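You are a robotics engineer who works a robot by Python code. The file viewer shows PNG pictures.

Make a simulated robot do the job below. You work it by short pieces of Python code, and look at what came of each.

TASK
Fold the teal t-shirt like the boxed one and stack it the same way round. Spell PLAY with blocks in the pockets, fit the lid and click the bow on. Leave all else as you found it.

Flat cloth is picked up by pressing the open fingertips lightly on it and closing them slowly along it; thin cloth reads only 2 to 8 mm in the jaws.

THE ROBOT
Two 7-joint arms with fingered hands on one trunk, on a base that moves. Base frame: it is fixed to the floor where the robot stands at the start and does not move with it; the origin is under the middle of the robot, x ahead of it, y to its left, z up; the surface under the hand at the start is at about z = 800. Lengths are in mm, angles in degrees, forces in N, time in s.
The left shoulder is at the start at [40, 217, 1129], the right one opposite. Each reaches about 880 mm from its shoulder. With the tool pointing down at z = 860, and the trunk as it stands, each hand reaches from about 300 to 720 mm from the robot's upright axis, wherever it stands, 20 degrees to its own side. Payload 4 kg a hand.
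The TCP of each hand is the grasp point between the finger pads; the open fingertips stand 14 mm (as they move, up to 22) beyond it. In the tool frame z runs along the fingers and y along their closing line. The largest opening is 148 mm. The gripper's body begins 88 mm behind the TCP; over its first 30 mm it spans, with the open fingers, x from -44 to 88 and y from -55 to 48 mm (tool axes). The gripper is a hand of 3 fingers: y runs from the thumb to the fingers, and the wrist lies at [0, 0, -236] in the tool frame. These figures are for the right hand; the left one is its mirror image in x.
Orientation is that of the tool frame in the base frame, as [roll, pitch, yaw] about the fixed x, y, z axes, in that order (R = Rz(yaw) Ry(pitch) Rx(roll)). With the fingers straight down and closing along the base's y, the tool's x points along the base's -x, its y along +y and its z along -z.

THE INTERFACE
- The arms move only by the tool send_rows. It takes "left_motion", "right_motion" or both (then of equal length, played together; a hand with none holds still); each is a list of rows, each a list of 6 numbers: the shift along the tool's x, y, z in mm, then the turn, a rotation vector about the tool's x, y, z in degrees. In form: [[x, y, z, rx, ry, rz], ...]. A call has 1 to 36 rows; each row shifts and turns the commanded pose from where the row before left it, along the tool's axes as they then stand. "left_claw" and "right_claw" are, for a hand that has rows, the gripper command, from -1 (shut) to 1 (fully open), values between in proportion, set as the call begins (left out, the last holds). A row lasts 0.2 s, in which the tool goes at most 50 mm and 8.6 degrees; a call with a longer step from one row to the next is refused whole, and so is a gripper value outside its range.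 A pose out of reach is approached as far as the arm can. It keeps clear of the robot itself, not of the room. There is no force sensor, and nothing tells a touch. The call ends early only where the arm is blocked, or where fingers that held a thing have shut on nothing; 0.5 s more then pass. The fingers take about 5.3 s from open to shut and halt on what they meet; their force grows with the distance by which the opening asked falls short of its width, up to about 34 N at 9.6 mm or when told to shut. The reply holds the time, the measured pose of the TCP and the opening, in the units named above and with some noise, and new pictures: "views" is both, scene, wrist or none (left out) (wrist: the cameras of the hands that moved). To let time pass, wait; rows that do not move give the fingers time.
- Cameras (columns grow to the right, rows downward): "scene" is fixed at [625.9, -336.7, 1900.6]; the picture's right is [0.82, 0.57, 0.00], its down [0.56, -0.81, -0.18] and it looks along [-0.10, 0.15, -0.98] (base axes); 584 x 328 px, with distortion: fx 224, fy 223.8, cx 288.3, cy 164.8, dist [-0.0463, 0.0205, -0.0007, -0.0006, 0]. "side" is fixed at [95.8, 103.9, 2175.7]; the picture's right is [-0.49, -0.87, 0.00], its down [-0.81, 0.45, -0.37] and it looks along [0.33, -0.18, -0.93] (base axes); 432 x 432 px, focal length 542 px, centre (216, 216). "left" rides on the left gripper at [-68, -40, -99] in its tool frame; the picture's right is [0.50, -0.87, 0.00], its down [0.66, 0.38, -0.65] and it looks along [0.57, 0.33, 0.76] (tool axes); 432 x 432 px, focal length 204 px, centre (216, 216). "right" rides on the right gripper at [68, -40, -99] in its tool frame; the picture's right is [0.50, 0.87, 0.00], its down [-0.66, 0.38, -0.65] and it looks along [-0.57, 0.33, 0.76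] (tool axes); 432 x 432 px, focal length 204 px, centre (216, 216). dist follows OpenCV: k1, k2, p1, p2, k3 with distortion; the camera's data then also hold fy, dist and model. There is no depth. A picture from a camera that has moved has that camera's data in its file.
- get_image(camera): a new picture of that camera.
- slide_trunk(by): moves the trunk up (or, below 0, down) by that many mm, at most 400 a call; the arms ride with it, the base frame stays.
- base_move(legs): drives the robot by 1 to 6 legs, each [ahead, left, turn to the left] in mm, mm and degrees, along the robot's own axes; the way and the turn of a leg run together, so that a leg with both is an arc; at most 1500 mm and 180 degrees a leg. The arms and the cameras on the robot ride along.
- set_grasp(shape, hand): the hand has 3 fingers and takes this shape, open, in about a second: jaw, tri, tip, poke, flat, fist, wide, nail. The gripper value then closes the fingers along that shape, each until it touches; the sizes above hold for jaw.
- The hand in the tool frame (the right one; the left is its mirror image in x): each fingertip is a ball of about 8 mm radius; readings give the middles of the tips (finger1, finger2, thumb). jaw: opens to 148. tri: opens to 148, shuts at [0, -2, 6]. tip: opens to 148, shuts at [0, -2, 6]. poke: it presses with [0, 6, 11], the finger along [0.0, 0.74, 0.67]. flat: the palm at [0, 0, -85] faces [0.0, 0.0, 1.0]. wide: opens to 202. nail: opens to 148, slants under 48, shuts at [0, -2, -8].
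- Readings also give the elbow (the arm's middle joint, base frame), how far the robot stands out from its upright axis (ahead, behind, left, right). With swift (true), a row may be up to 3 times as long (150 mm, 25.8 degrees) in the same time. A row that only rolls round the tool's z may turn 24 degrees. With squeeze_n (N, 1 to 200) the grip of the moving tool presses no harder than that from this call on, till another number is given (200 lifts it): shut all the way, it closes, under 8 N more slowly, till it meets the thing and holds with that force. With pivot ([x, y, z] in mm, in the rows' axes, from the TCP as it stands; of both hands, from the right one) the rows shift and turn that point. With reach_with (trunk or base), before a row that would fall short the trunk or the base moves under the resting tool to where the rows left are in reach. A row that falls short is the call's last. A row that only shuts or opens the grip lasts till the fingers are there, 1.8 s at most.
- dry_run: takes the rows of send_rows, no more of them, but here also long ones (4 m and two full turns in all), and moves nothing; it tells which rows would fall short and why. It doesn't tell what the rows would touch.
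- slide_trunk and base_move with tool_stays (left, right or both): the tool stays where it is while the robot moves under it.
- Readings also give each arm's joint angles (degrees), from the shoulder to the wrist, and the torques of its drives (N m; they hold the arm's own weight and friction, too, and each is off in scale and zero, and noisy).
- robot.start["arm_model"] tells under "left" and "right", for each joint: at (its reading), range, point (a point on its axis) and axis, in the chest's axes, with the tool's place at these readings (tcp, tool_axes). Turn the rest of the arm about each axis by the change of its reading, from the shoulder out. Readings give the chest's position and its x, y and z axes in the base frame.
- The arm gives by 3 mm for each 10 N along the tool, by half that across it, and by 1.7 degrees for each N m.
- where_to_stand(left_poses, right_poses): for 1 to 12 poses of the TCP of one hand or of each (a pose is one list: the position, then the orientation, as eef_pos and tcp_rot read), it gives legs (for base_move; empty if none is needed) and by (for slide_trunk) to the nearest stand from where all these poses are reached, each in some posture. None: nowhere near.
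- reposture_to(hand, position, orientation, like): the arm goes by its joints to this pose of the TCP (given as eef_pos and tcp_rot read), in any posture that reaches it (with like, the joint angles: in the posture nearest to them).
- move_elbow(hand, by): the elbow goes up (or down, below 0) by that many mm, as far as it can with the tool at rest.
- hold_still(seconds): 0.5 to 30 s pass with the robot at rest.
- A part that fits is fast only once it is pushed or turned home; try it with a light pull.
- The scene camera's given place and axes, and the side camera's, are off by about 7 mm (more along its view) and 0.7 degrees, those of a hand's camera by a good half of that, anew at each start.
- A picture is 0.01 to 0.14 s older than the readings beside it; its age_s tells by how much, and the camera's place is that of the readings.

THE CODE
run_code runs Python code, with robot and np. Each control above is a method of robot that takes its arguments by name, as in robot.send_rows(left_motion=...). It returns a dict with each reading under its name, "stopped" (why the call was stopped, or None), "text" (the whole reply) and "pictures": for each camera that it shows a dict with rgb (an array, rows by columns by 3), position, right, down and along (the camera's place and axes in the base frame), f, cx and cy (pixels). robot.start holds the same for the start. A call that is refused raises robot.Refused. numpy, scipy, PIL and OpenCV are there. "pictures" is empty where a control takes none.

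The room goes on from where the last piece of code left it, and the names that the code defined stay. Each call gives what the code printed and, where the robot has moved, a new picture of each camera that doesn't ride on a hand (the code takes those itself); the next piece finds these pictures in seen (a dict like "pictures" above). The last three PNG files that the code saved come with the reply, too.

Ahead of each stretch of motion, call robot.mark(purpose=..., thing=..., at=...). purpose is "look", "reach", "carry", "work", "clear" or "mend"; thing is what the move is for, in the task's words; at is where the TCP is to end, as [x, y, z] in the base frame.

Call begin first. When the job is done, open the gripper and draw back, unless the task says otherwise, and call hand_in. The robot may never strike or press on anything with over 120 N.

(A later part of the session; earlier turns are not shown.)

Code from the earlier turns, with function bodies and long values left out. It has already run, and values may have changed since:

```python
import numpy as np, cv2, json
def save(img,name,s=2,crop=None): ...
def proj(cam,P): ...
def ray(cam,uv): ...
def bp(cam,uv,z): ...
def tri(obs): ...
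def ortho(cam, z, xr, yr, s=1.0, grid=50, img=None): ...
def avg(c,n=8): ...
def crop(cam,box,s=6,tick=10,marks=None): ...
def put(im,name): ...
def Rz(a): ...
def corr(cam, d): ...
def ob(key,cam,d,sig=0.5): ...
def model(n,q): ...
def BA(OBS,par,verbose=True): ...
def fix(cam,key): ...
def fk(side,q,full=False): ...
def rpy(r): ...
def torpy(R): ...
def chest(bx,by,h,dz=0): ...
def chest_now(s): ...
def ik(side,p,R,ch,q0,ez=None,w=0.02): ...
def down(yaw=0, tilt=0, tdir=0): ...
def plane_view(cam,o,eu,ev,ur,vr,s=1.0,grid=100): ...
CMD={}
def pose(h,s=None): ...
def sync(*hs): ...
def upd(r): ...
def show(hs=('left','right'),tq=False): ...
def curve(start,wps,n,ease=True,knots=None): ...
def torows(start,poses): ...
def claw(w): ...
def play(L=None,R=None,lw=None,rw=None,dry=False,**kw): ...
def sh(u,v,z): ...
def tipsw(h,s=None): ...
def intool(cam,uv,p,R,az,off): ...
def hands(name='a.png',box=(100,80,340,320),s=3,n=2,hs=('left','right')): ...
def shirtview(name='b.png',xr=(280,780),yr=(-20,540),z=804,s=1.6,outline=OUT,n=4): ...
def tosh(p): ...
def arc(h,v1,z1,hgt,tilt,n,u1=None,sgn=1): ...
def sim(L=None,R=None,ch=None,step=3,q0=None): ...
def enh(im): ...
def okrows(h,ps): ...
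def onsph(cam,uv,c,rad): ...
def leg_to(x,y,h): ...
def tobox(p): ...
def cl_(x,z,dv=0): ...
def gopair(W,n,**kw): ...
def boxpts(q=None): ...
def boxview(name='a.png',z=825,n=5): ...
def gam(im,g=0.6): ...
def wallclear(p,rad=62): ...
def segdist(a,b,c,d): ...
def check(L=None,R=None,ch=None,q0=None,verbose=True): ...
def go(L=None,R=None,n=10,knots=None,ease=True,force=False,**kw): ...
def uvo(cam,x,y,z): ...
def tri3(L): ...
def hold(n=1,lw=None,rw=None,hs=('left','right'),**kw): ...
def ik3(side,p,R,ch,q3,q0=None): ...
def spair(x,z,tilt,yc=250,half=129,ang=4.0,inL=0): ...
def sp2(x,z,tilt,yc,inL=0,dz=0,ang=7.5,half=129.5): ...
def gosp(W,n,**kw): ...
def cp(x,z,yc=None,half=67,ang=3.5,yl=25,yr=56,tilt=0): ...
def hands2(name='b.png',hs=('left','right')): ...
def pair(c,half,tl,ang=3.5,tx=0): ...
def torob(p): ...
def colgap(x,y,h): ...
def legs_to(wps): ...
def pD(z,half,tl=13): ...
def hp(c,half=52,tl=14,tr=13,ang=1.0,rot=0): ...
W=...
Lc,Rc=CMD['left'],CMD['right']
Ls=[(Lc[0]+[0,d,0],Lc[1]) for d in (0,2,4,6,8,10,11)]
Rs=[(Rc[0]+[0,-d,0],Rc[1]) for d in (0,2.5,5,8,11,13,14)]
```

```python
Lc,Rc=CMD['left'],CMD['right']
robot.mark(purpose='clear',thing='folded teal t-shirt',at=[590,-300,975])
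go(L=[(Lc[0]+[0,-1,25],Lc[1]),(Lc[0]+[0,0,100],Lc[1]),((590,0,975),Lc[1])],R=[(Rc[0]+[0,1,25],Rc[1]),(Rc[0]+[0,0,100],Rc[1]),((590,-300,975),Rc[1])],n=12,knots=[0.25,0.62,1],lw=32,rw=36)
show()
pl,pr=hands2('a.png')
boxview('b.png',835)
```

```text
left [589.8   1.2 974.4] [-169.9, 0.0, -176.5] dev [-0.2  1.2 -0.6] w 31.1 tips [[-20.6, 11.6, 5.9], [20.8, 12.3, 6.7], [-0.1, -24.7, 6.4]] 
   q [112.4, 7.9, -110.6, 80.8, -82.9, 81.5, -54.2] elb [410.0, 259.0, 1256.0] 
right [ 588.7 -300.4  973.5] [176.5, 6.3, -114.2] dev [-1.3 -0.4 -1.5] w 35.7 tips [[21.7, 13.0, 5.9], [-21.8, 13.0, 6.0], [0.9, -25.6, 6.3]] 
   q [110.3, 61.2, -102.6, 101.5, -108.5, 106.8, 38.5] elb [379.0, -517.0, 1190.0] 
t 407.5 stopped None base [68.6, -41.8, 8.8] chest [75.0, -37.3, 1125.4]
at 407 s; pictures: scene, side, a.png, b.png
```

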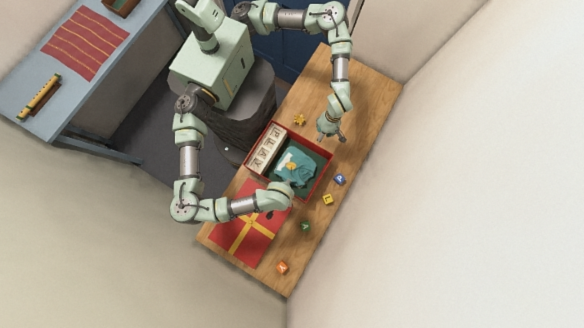

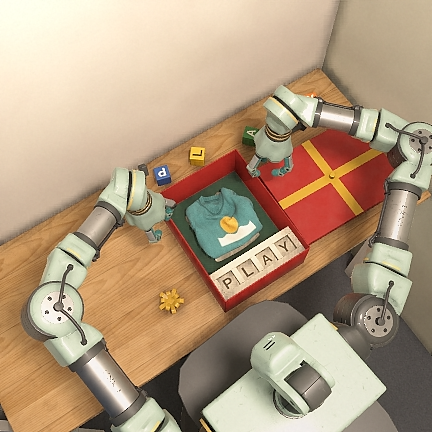

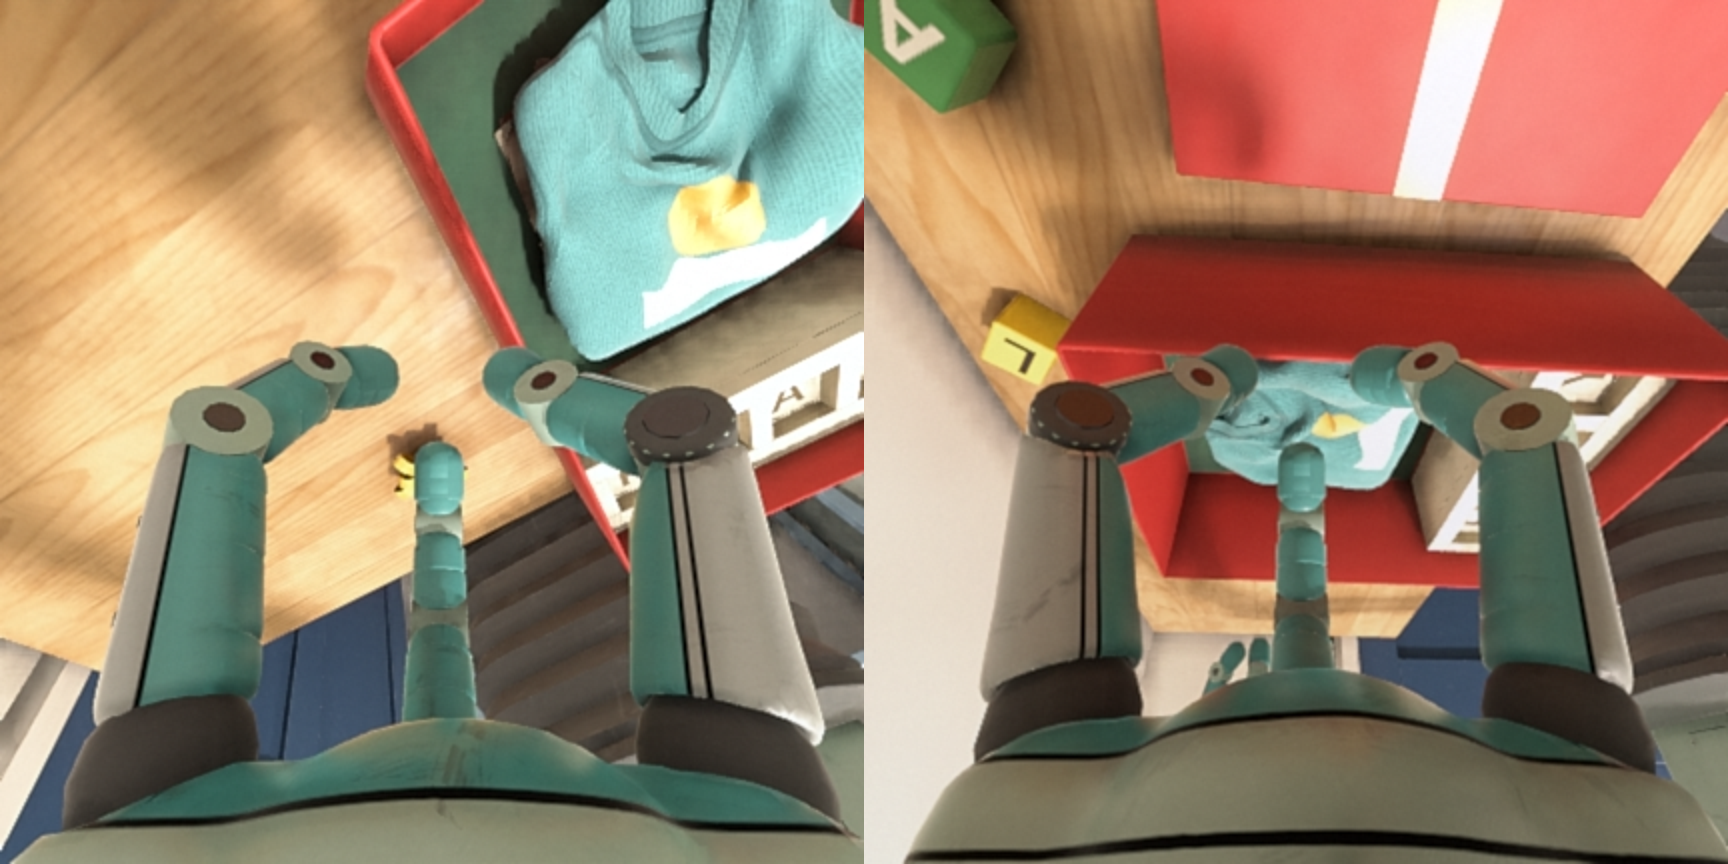

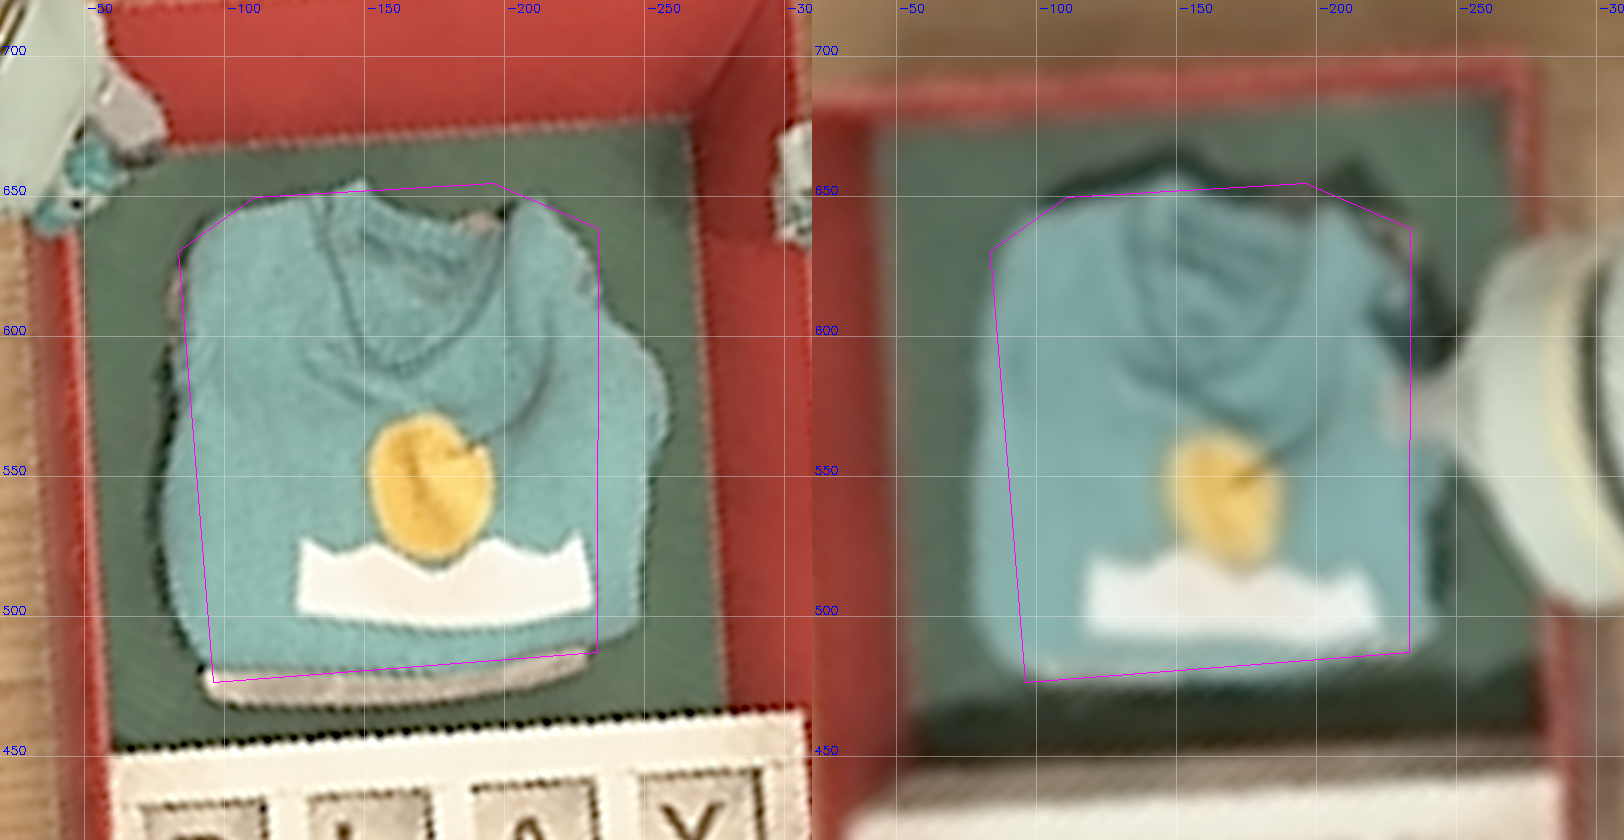

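```python
Vs=fix(avg('side',6),'side'); Vc=fix(avg('scene',6),'scene'); Hl=fix(avg('left',3),'left'); Hr=fix(avg('right',3),'right')
put(np.hstack([gam(ortho(c,845,(450,690),(-280,-50),3,grid=20)) for c in (Vs,Hl,Hr)]),'a.png')
put(np.hstack([gam(crop(Vs,(175,175,275,275),8,10)),gam(crop(Hr,(160,165,290,265),8,10))]),'b.png')
```

```text
at 407 s; pictures: b.png
```

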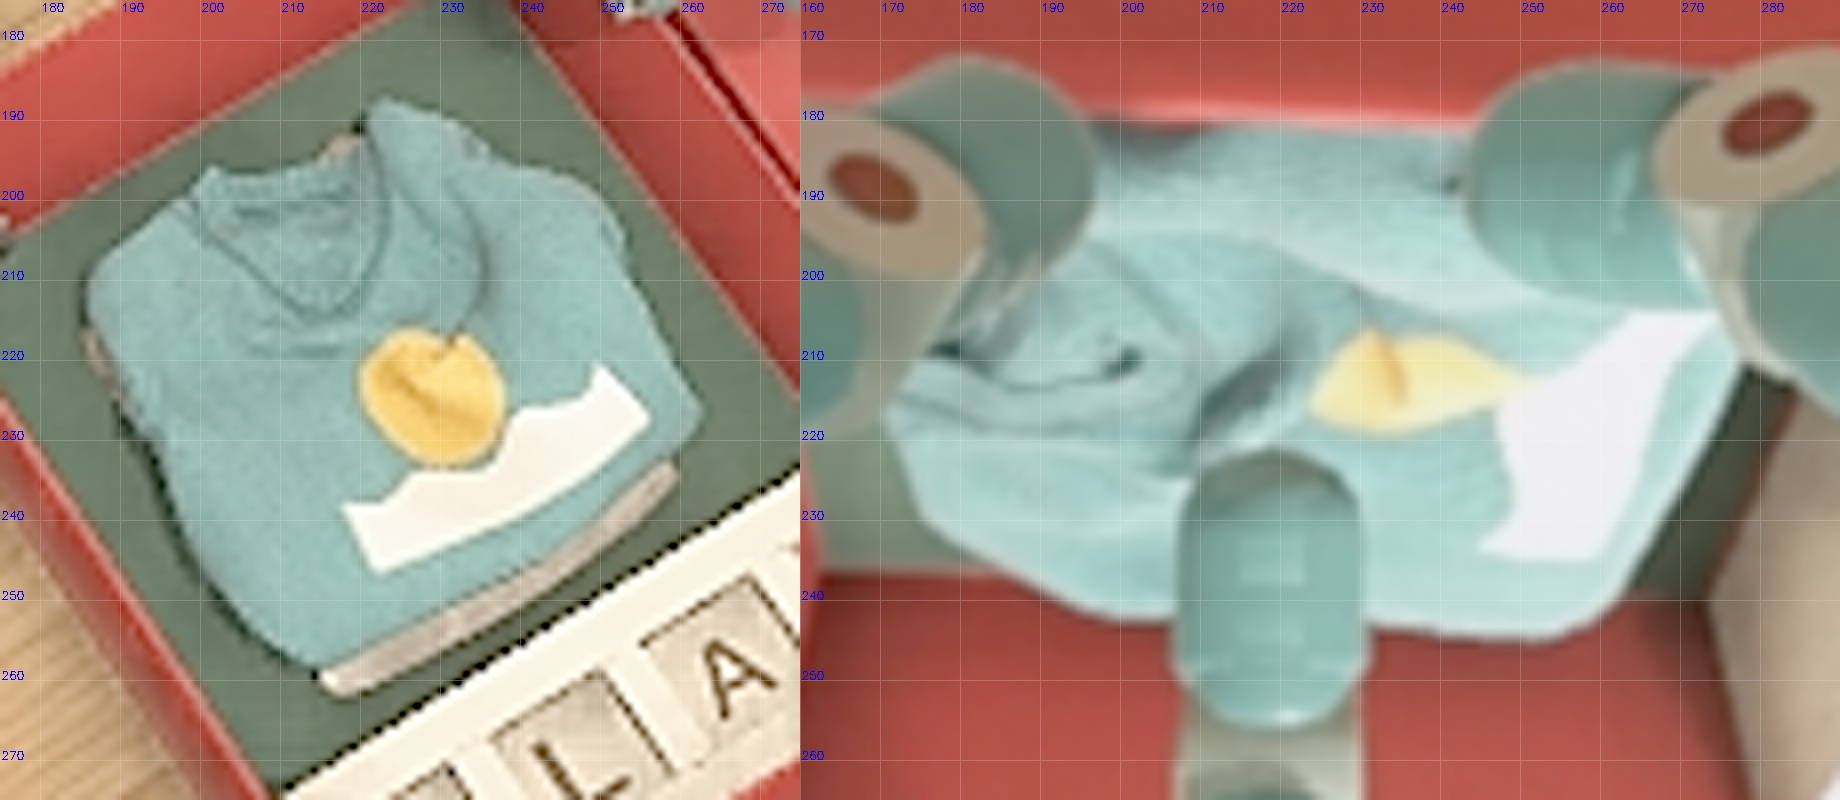

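```python
put(np.hstack([gam(crop(Hl,(240,0,432,190),5,10)),gam(ortho(Hl,845,(460,690),(-280,-50),4,grid=20))[:950].repeat(1,0) if False else cv2.resize(gam(ortho(Hl,845,(460,690),(-280,-50),4,grid=20)),(950,950))]),'a.png')
for nm,a,b,c in [('bar LT',(217.8,238.3),(244.5,233.3),(321.5,146.5)),('bar LB',(222,246.5),(259.5,234.5),(323,164)),('bar RT',(250,220.3),(263.5,204),(412,109)),('bar RB',(256.2,227.2),(275,204),(414,118)),('sun top',(226,216.3),(223.5,216),(352,90))]:
    print(nm,tri([(Vs,a),(Hr,b),(Hl,c)]))
```

```text
bar LT (array([ 522.13378745, -124.7836296 ,  853.3687662 ]), [0.6, 0.4, 0.5])
bar LB (array([ 496.7866006 , -123.54202446,  852.5972316 ]), [0.4, 1.0, 1.0])
bar RT (array([ 519.30914027, -216.28241133,  870.87918993]), [2.4, 2.7, 3.1])
bar RB (array([ 501.82744384, -220.4849713 ,  868.2059741 ]), [7.5, 6.1, 6.5])
sun top (array([ 564.75226442, -168.6670023 ,  854.54129651]), [4.6, 2.4, 3.9])
at 407 s; pictures: a.png
```

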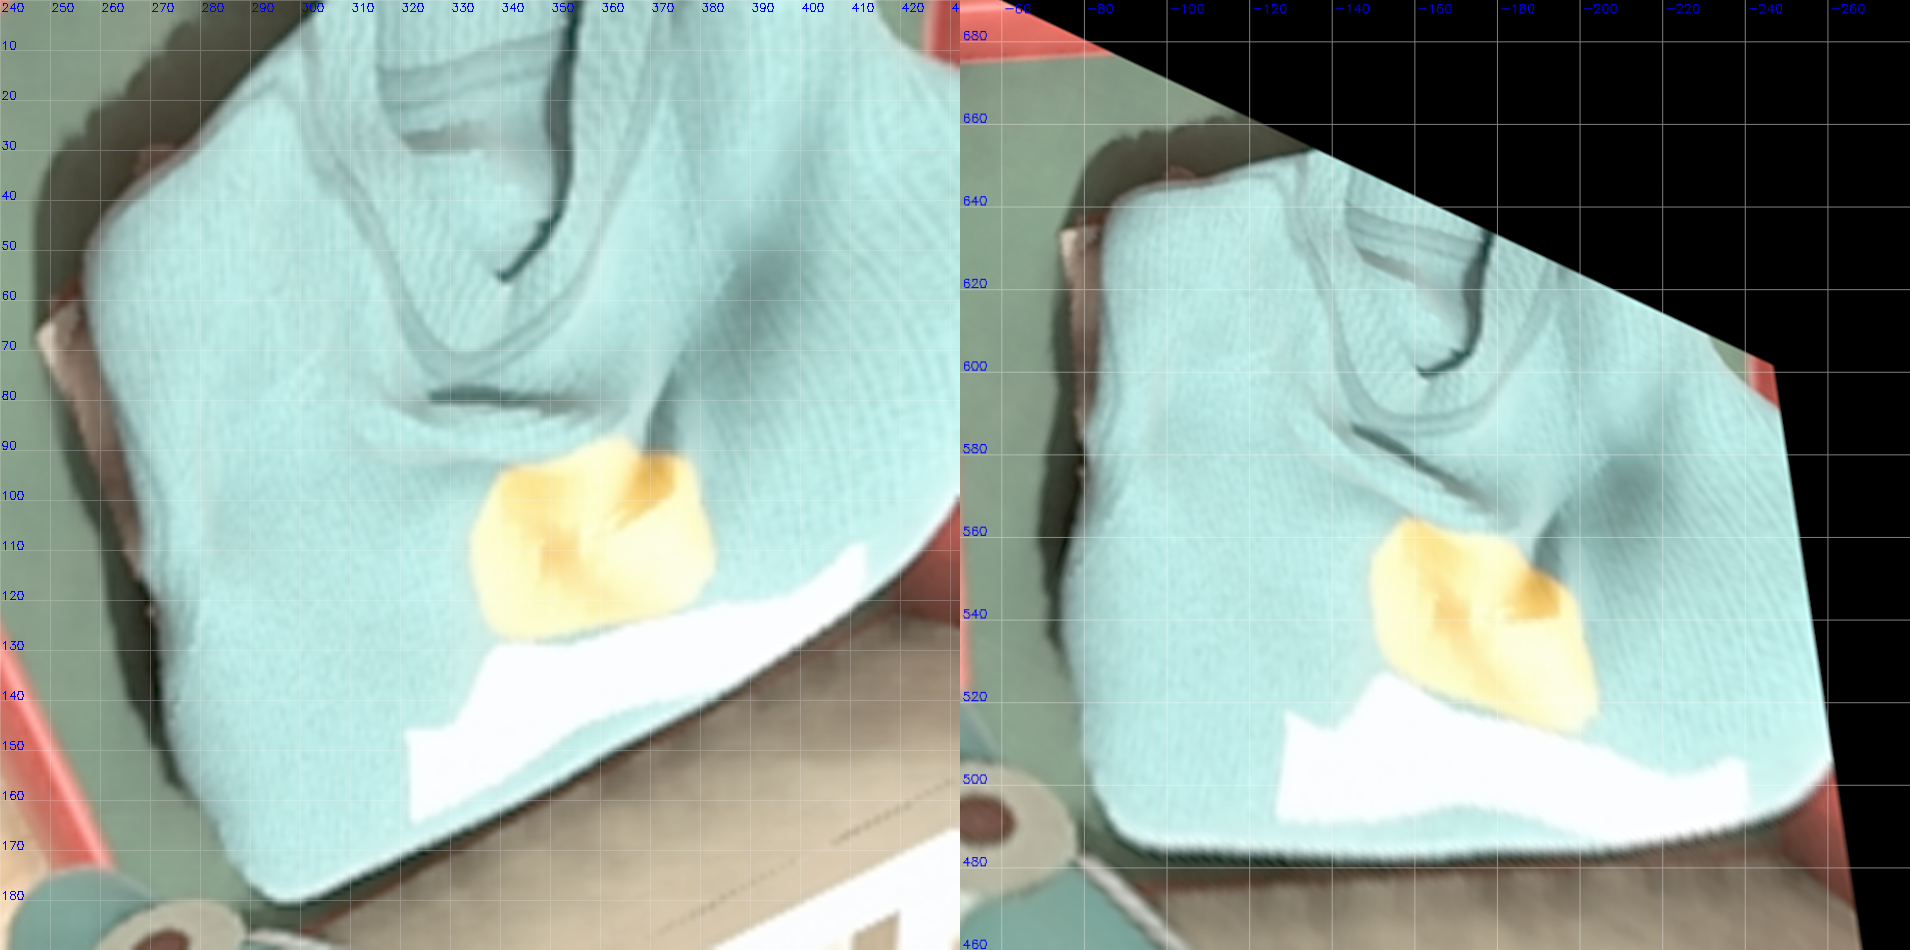

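```python
robot.mark(purpose='reach',thing='teal t-shirt, arched right side',at=[560,-218,915])
go(R=[((572,-232,965),down(65,5,275)),((560,-218,915),down(65,3,275))],n=7,rw=46)
show(('right',))
Hr2=fix(avg('right',3),'right')
put(gam(crop(Hr2,(90,90,360,290),6,10)),'b.png')
```

```text
right [ 559.7 -217.8  912.9] [178.4, 2.7, -114.9] dev [-0.3  0.2 -2.1] w 45.8 tips [[26.7, 14.6, 6.4], [-27.3, 15.0, 5.8], [-0.1, -31.2, 5.7]] 
   q [101.9, 52.6, -101.8, 112.6, -113.3, 98.8, 62.4] elb [423.0, -475.1, 1172.0] 
t 409.4 stopped None base [68.6, -41.8, 8.8] chest [75.3, -37.1, 1126.9]
at 409 s; pictures: scene, side, b.png
```

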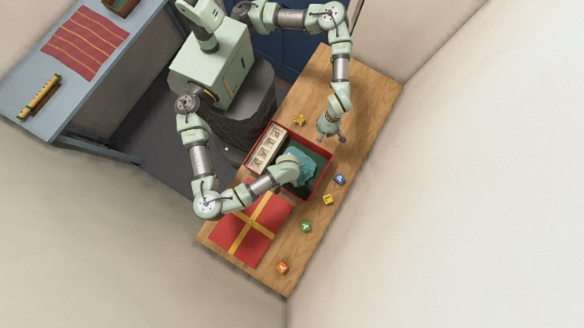

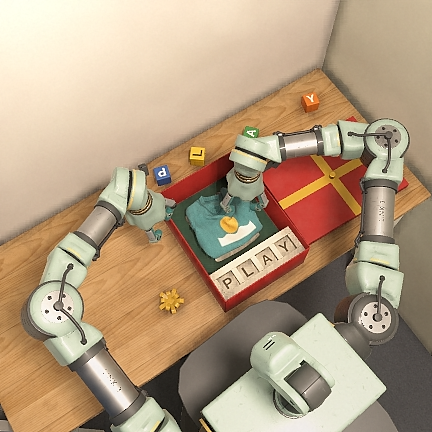

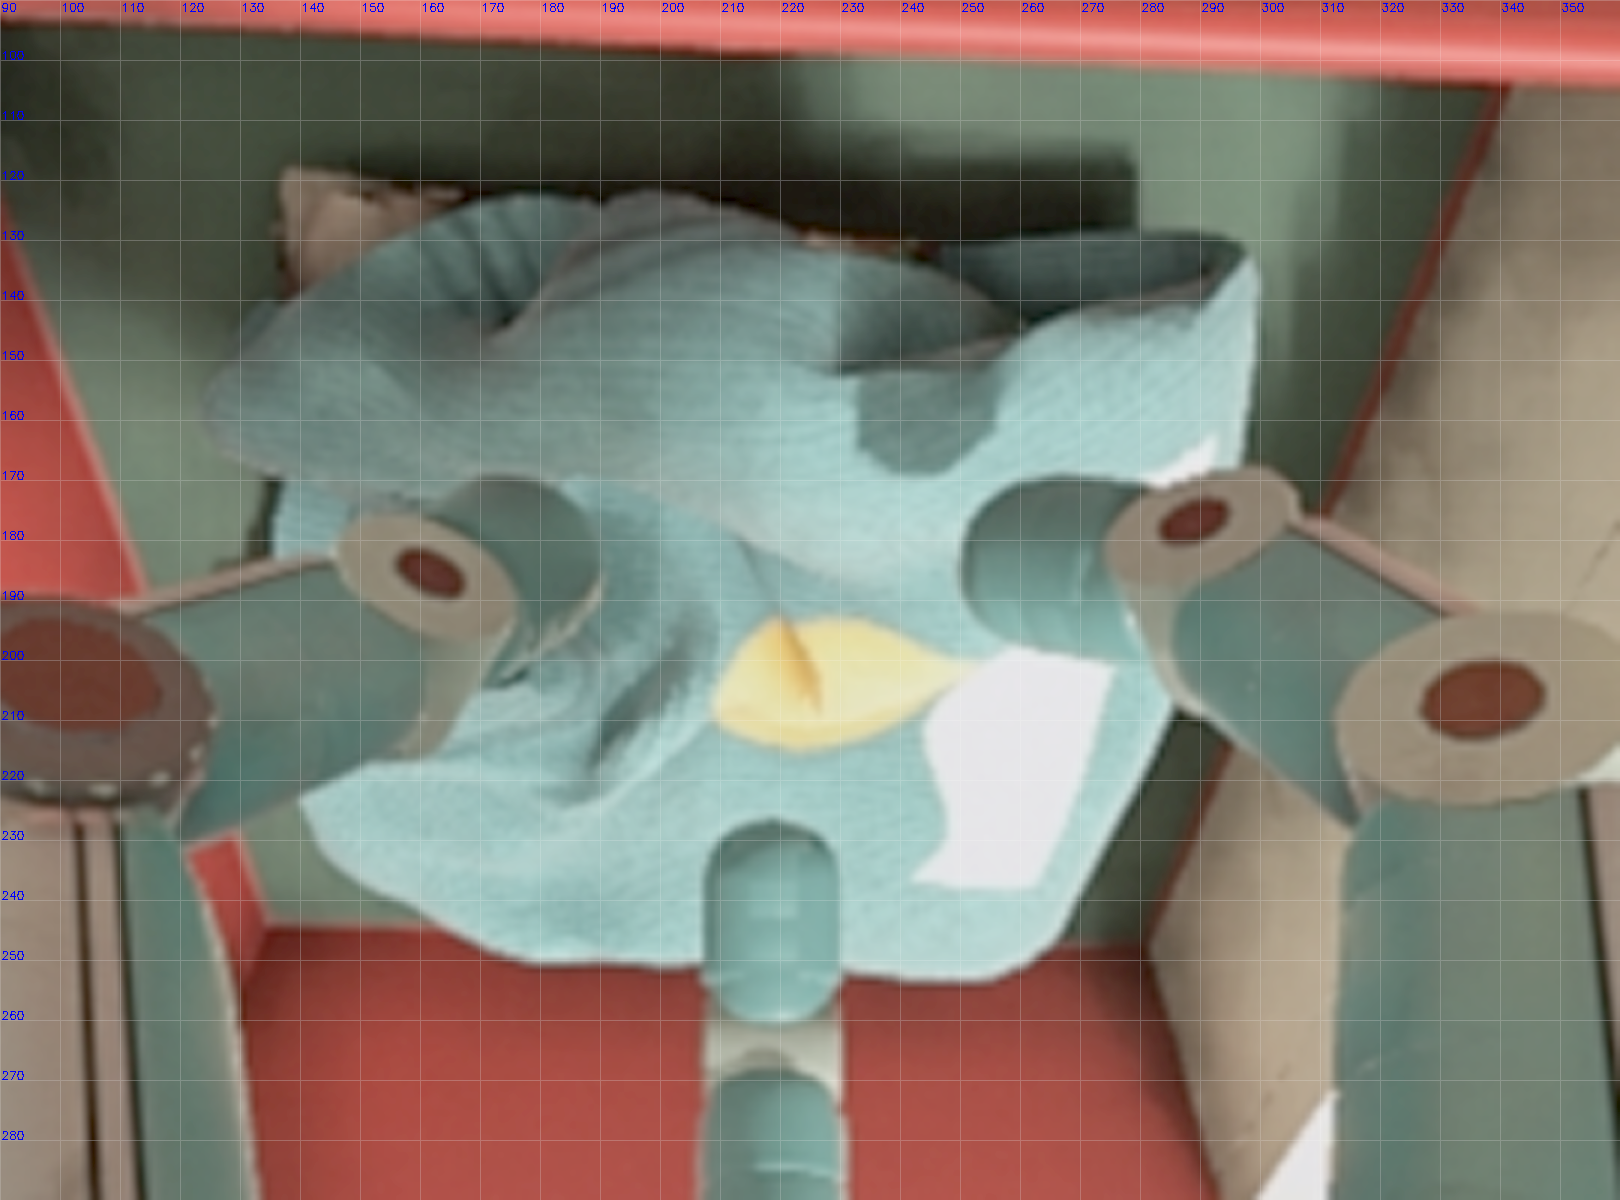

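```python
Rq=down(65,0,275)
robot.mark(purpose='work',thing='teal t-shirt, smooth the right side',at=[622,-212,856])
go(R=[((600,-210,890),Rq),((607,-209,860),Rq)],n=6,rw=26)
go(R=[((612,-210,854),Rq),((622,-212,854),Rq),((621,-212,885),Rq)],n=8,rw=26,knots=[0.25,0.6,1])
show(('right',))
Hr2=fix(avg('right',3),'right')
put(gam(crop(Hr2,(120,70,390,290),5,10)),'b.png')
boxview('a.png',845)
```

```text
right [ 620.8 -212.2  883.5] [-179.9, 0.1, -114.9] dev [-0.2 -0.2 -1.5] w 26.5 tips [[18.1, 11.3, 5.3], [-17.5, 10.9, 5.8], [0.3, -20.8, 6.1]] 
   q [98.4, 45.1, -103.8, 97.7, -115.2, 97.5, 55.7] elb [453.0, -436.0, 1161.0] 
t 413.2 stopped None base [68.6, -41.8, 8.8] chest [75.4, -36.8, 1126.9]
at 413 s; pictures: scene, side, b.png, a.png
```

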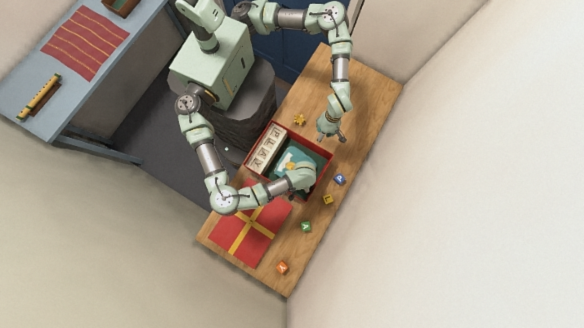

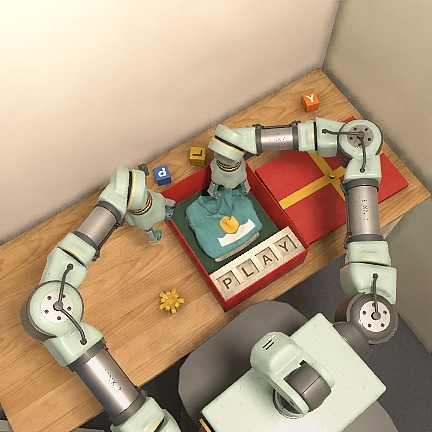

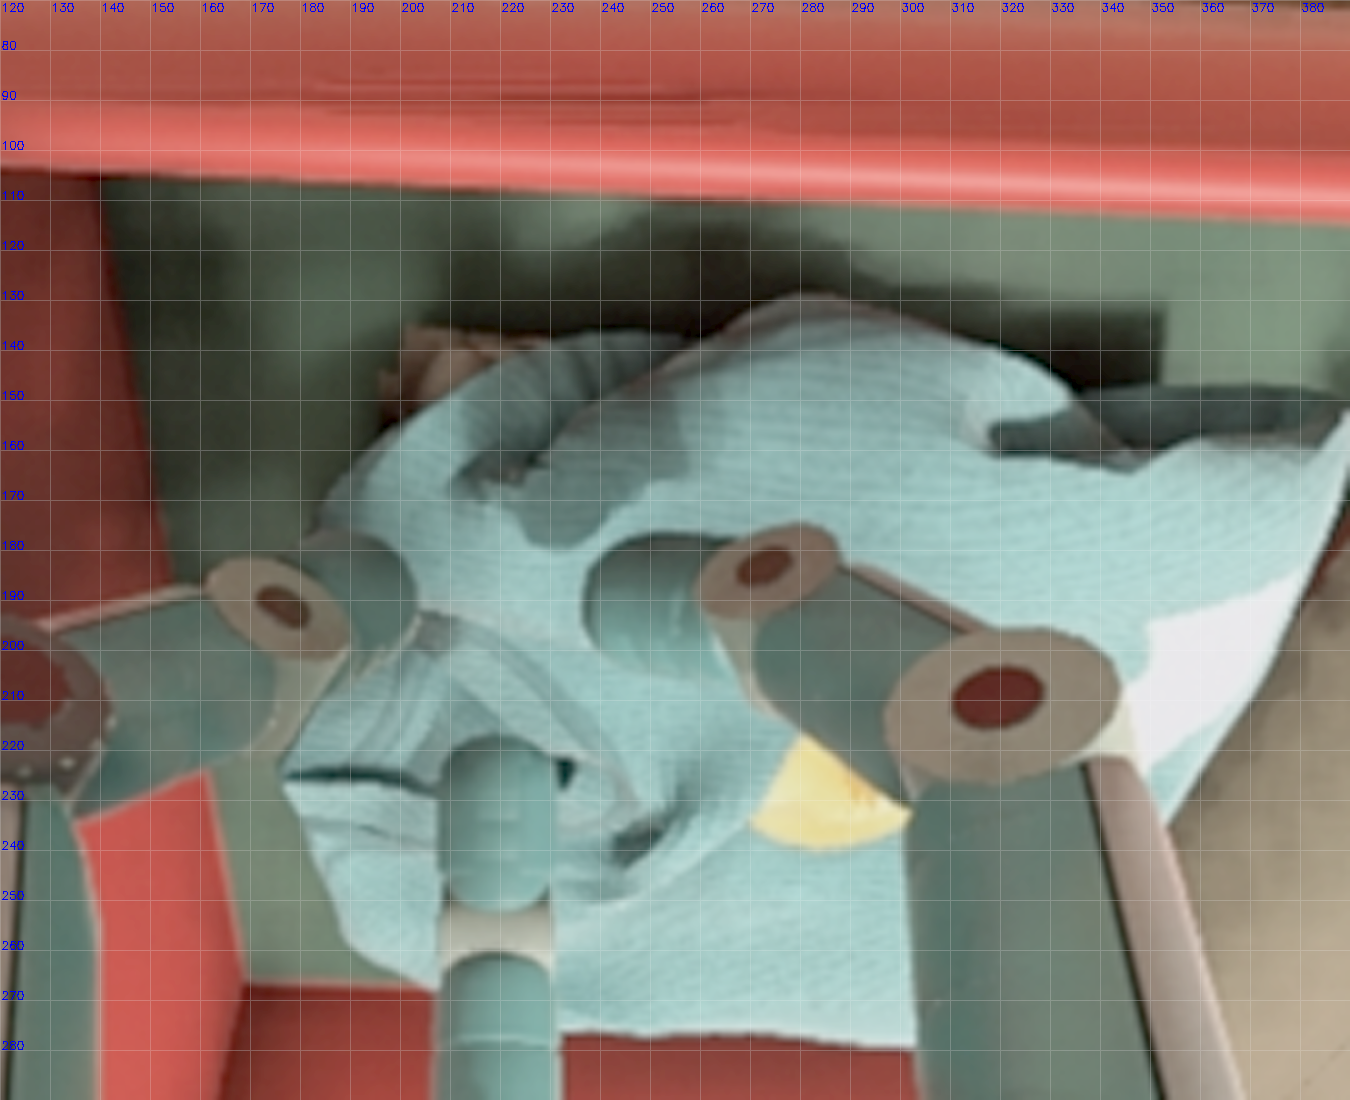

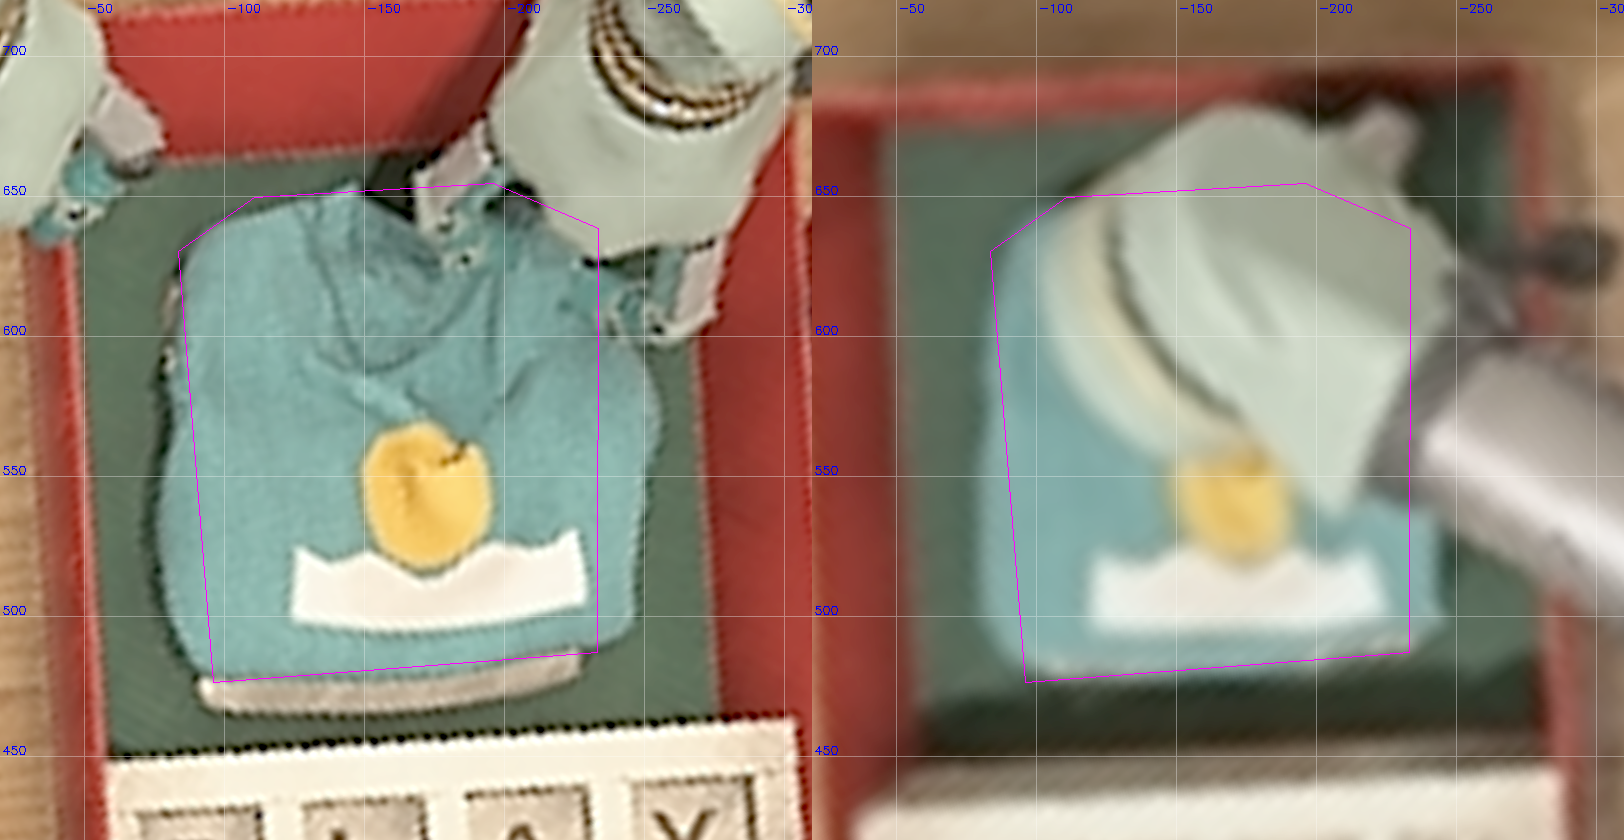

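```python
robot.mark(purpose='work',thing='teal t-shirt, pat flat',at=[538,-206,848])
go(R=[((580,-208,898),Rq),((540,-206,885),Rq),((538,-206,848),Rq)],n=10,rw=50)
hold(2,rw=50,hs=('right',))
show(('right',))
robot.mark(purpose='clear',thing='teal t-shirt',at=[590,-270,975])
go(R=[((538,-206,890),Rq),((550,-225,950),Rq),((590,-280,975),Rq)],n=9,rw=50)
Vs=fix(avg('side',6),'side'); Hl=fix(avg('left',3),'left'); Hr=fix(avg('right',3),'right')
put(np.hstack([gam(crop(Vs,(175,175,275,275),7,10)),gam(crop(Hl,(292,40,432,180),5,10))]),'a.png')
put(gam(crop(Hr,(140,140,320,270),8,10)),'b.png')
```

```text
right [ 537.7 -205.8  848.7] [-179.7, 0.0, -114.9] dev [-0.3  0.2  0.7] w 49.6 tips [[27.7, 16.2, 4.7], [-29.7, 16.4, 6.5], [0.3, -31.7, 6.0]] 
   q [94.9, 50.0, -104.7, 117.3, -121.1, 94.3, 72.7] elb [437.0, -462.0, 1142.0] 
t 416.5 stopped None base [68.6, -41.8, 8.8] chest [74.5, -36.7, 1126.9]
at 419 s; pictures: scene, side, a.png, b.png
```

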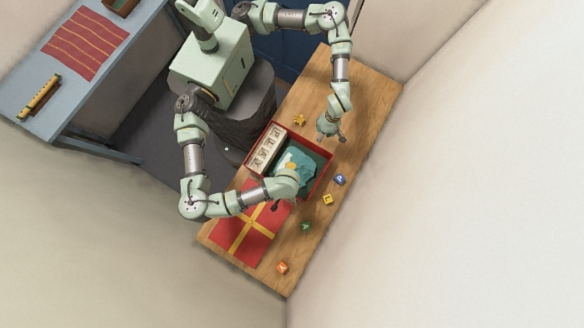

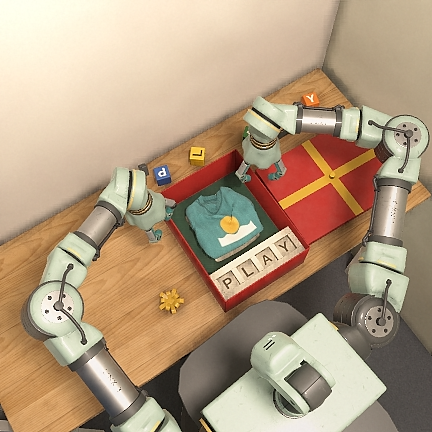

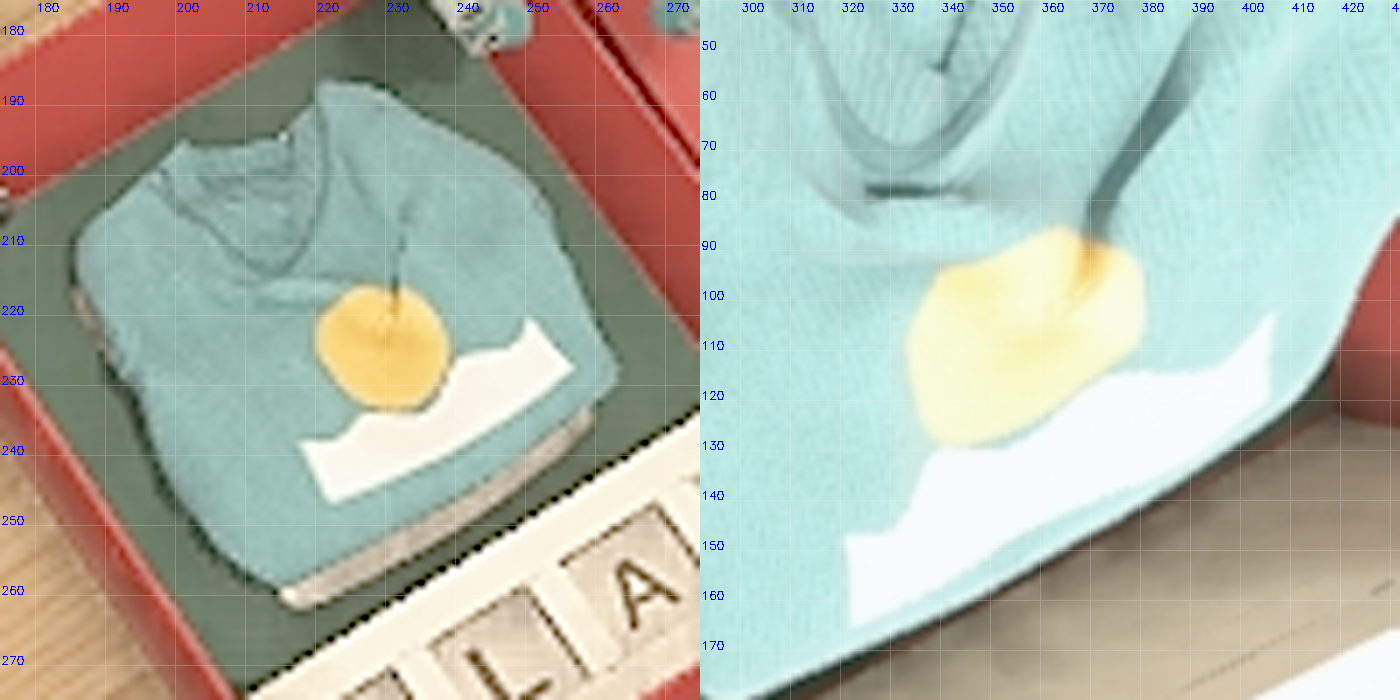

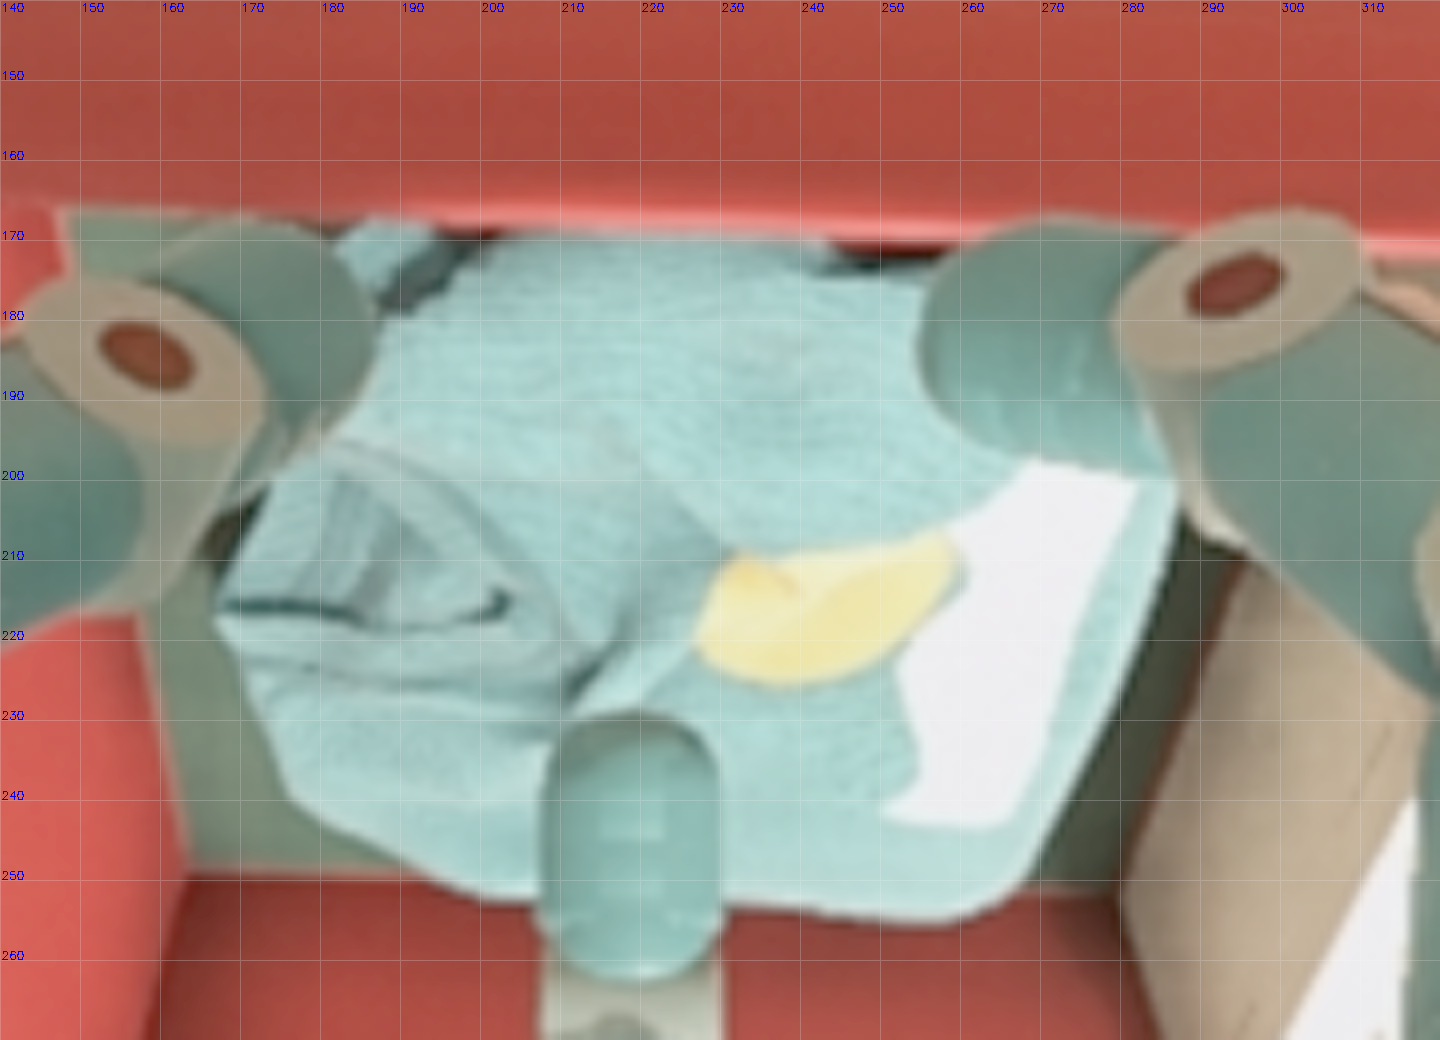

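```python
for nm,a,c in [('bar LT',(217.8,238.3),(321,147)),('bar LB',(222.3,246.7),(322,165)),('bar RT',(250.3,220.4),(407.3,102.5)),('bar RB',(256.8,227.5),(406,118))]:
    print(nm,tri([(Vs,a),(Hl,c)]))
boxview('a.png',848)
Vs=fix(avg('side',10),'side'); Vc=fix(avg('scene',10),'scene')
put(np.vstack([gam(ortho(c,837,(720,830),(-630,-30),3,grid=20)) for c in (Vs,Vc,Hr)]),'b.png')
```

```text
bar LT (array([ 521.80643207, -124.95489897,  852.65962979]), [0.2, 0.2])
bar LB (array([ 496.35685717, -123.58454523,  851.17507496]), [0.3, 0.3])
bar RT (array([ 522.91694431, -223.15181365,  854.69516019]), [0.3, 0.3])
bar RB (array([ 499.82730272, -229.80574269,  847.3335481 ]), [0.6, 0.6])
at 419 s; pictures: a.png, b.png
```

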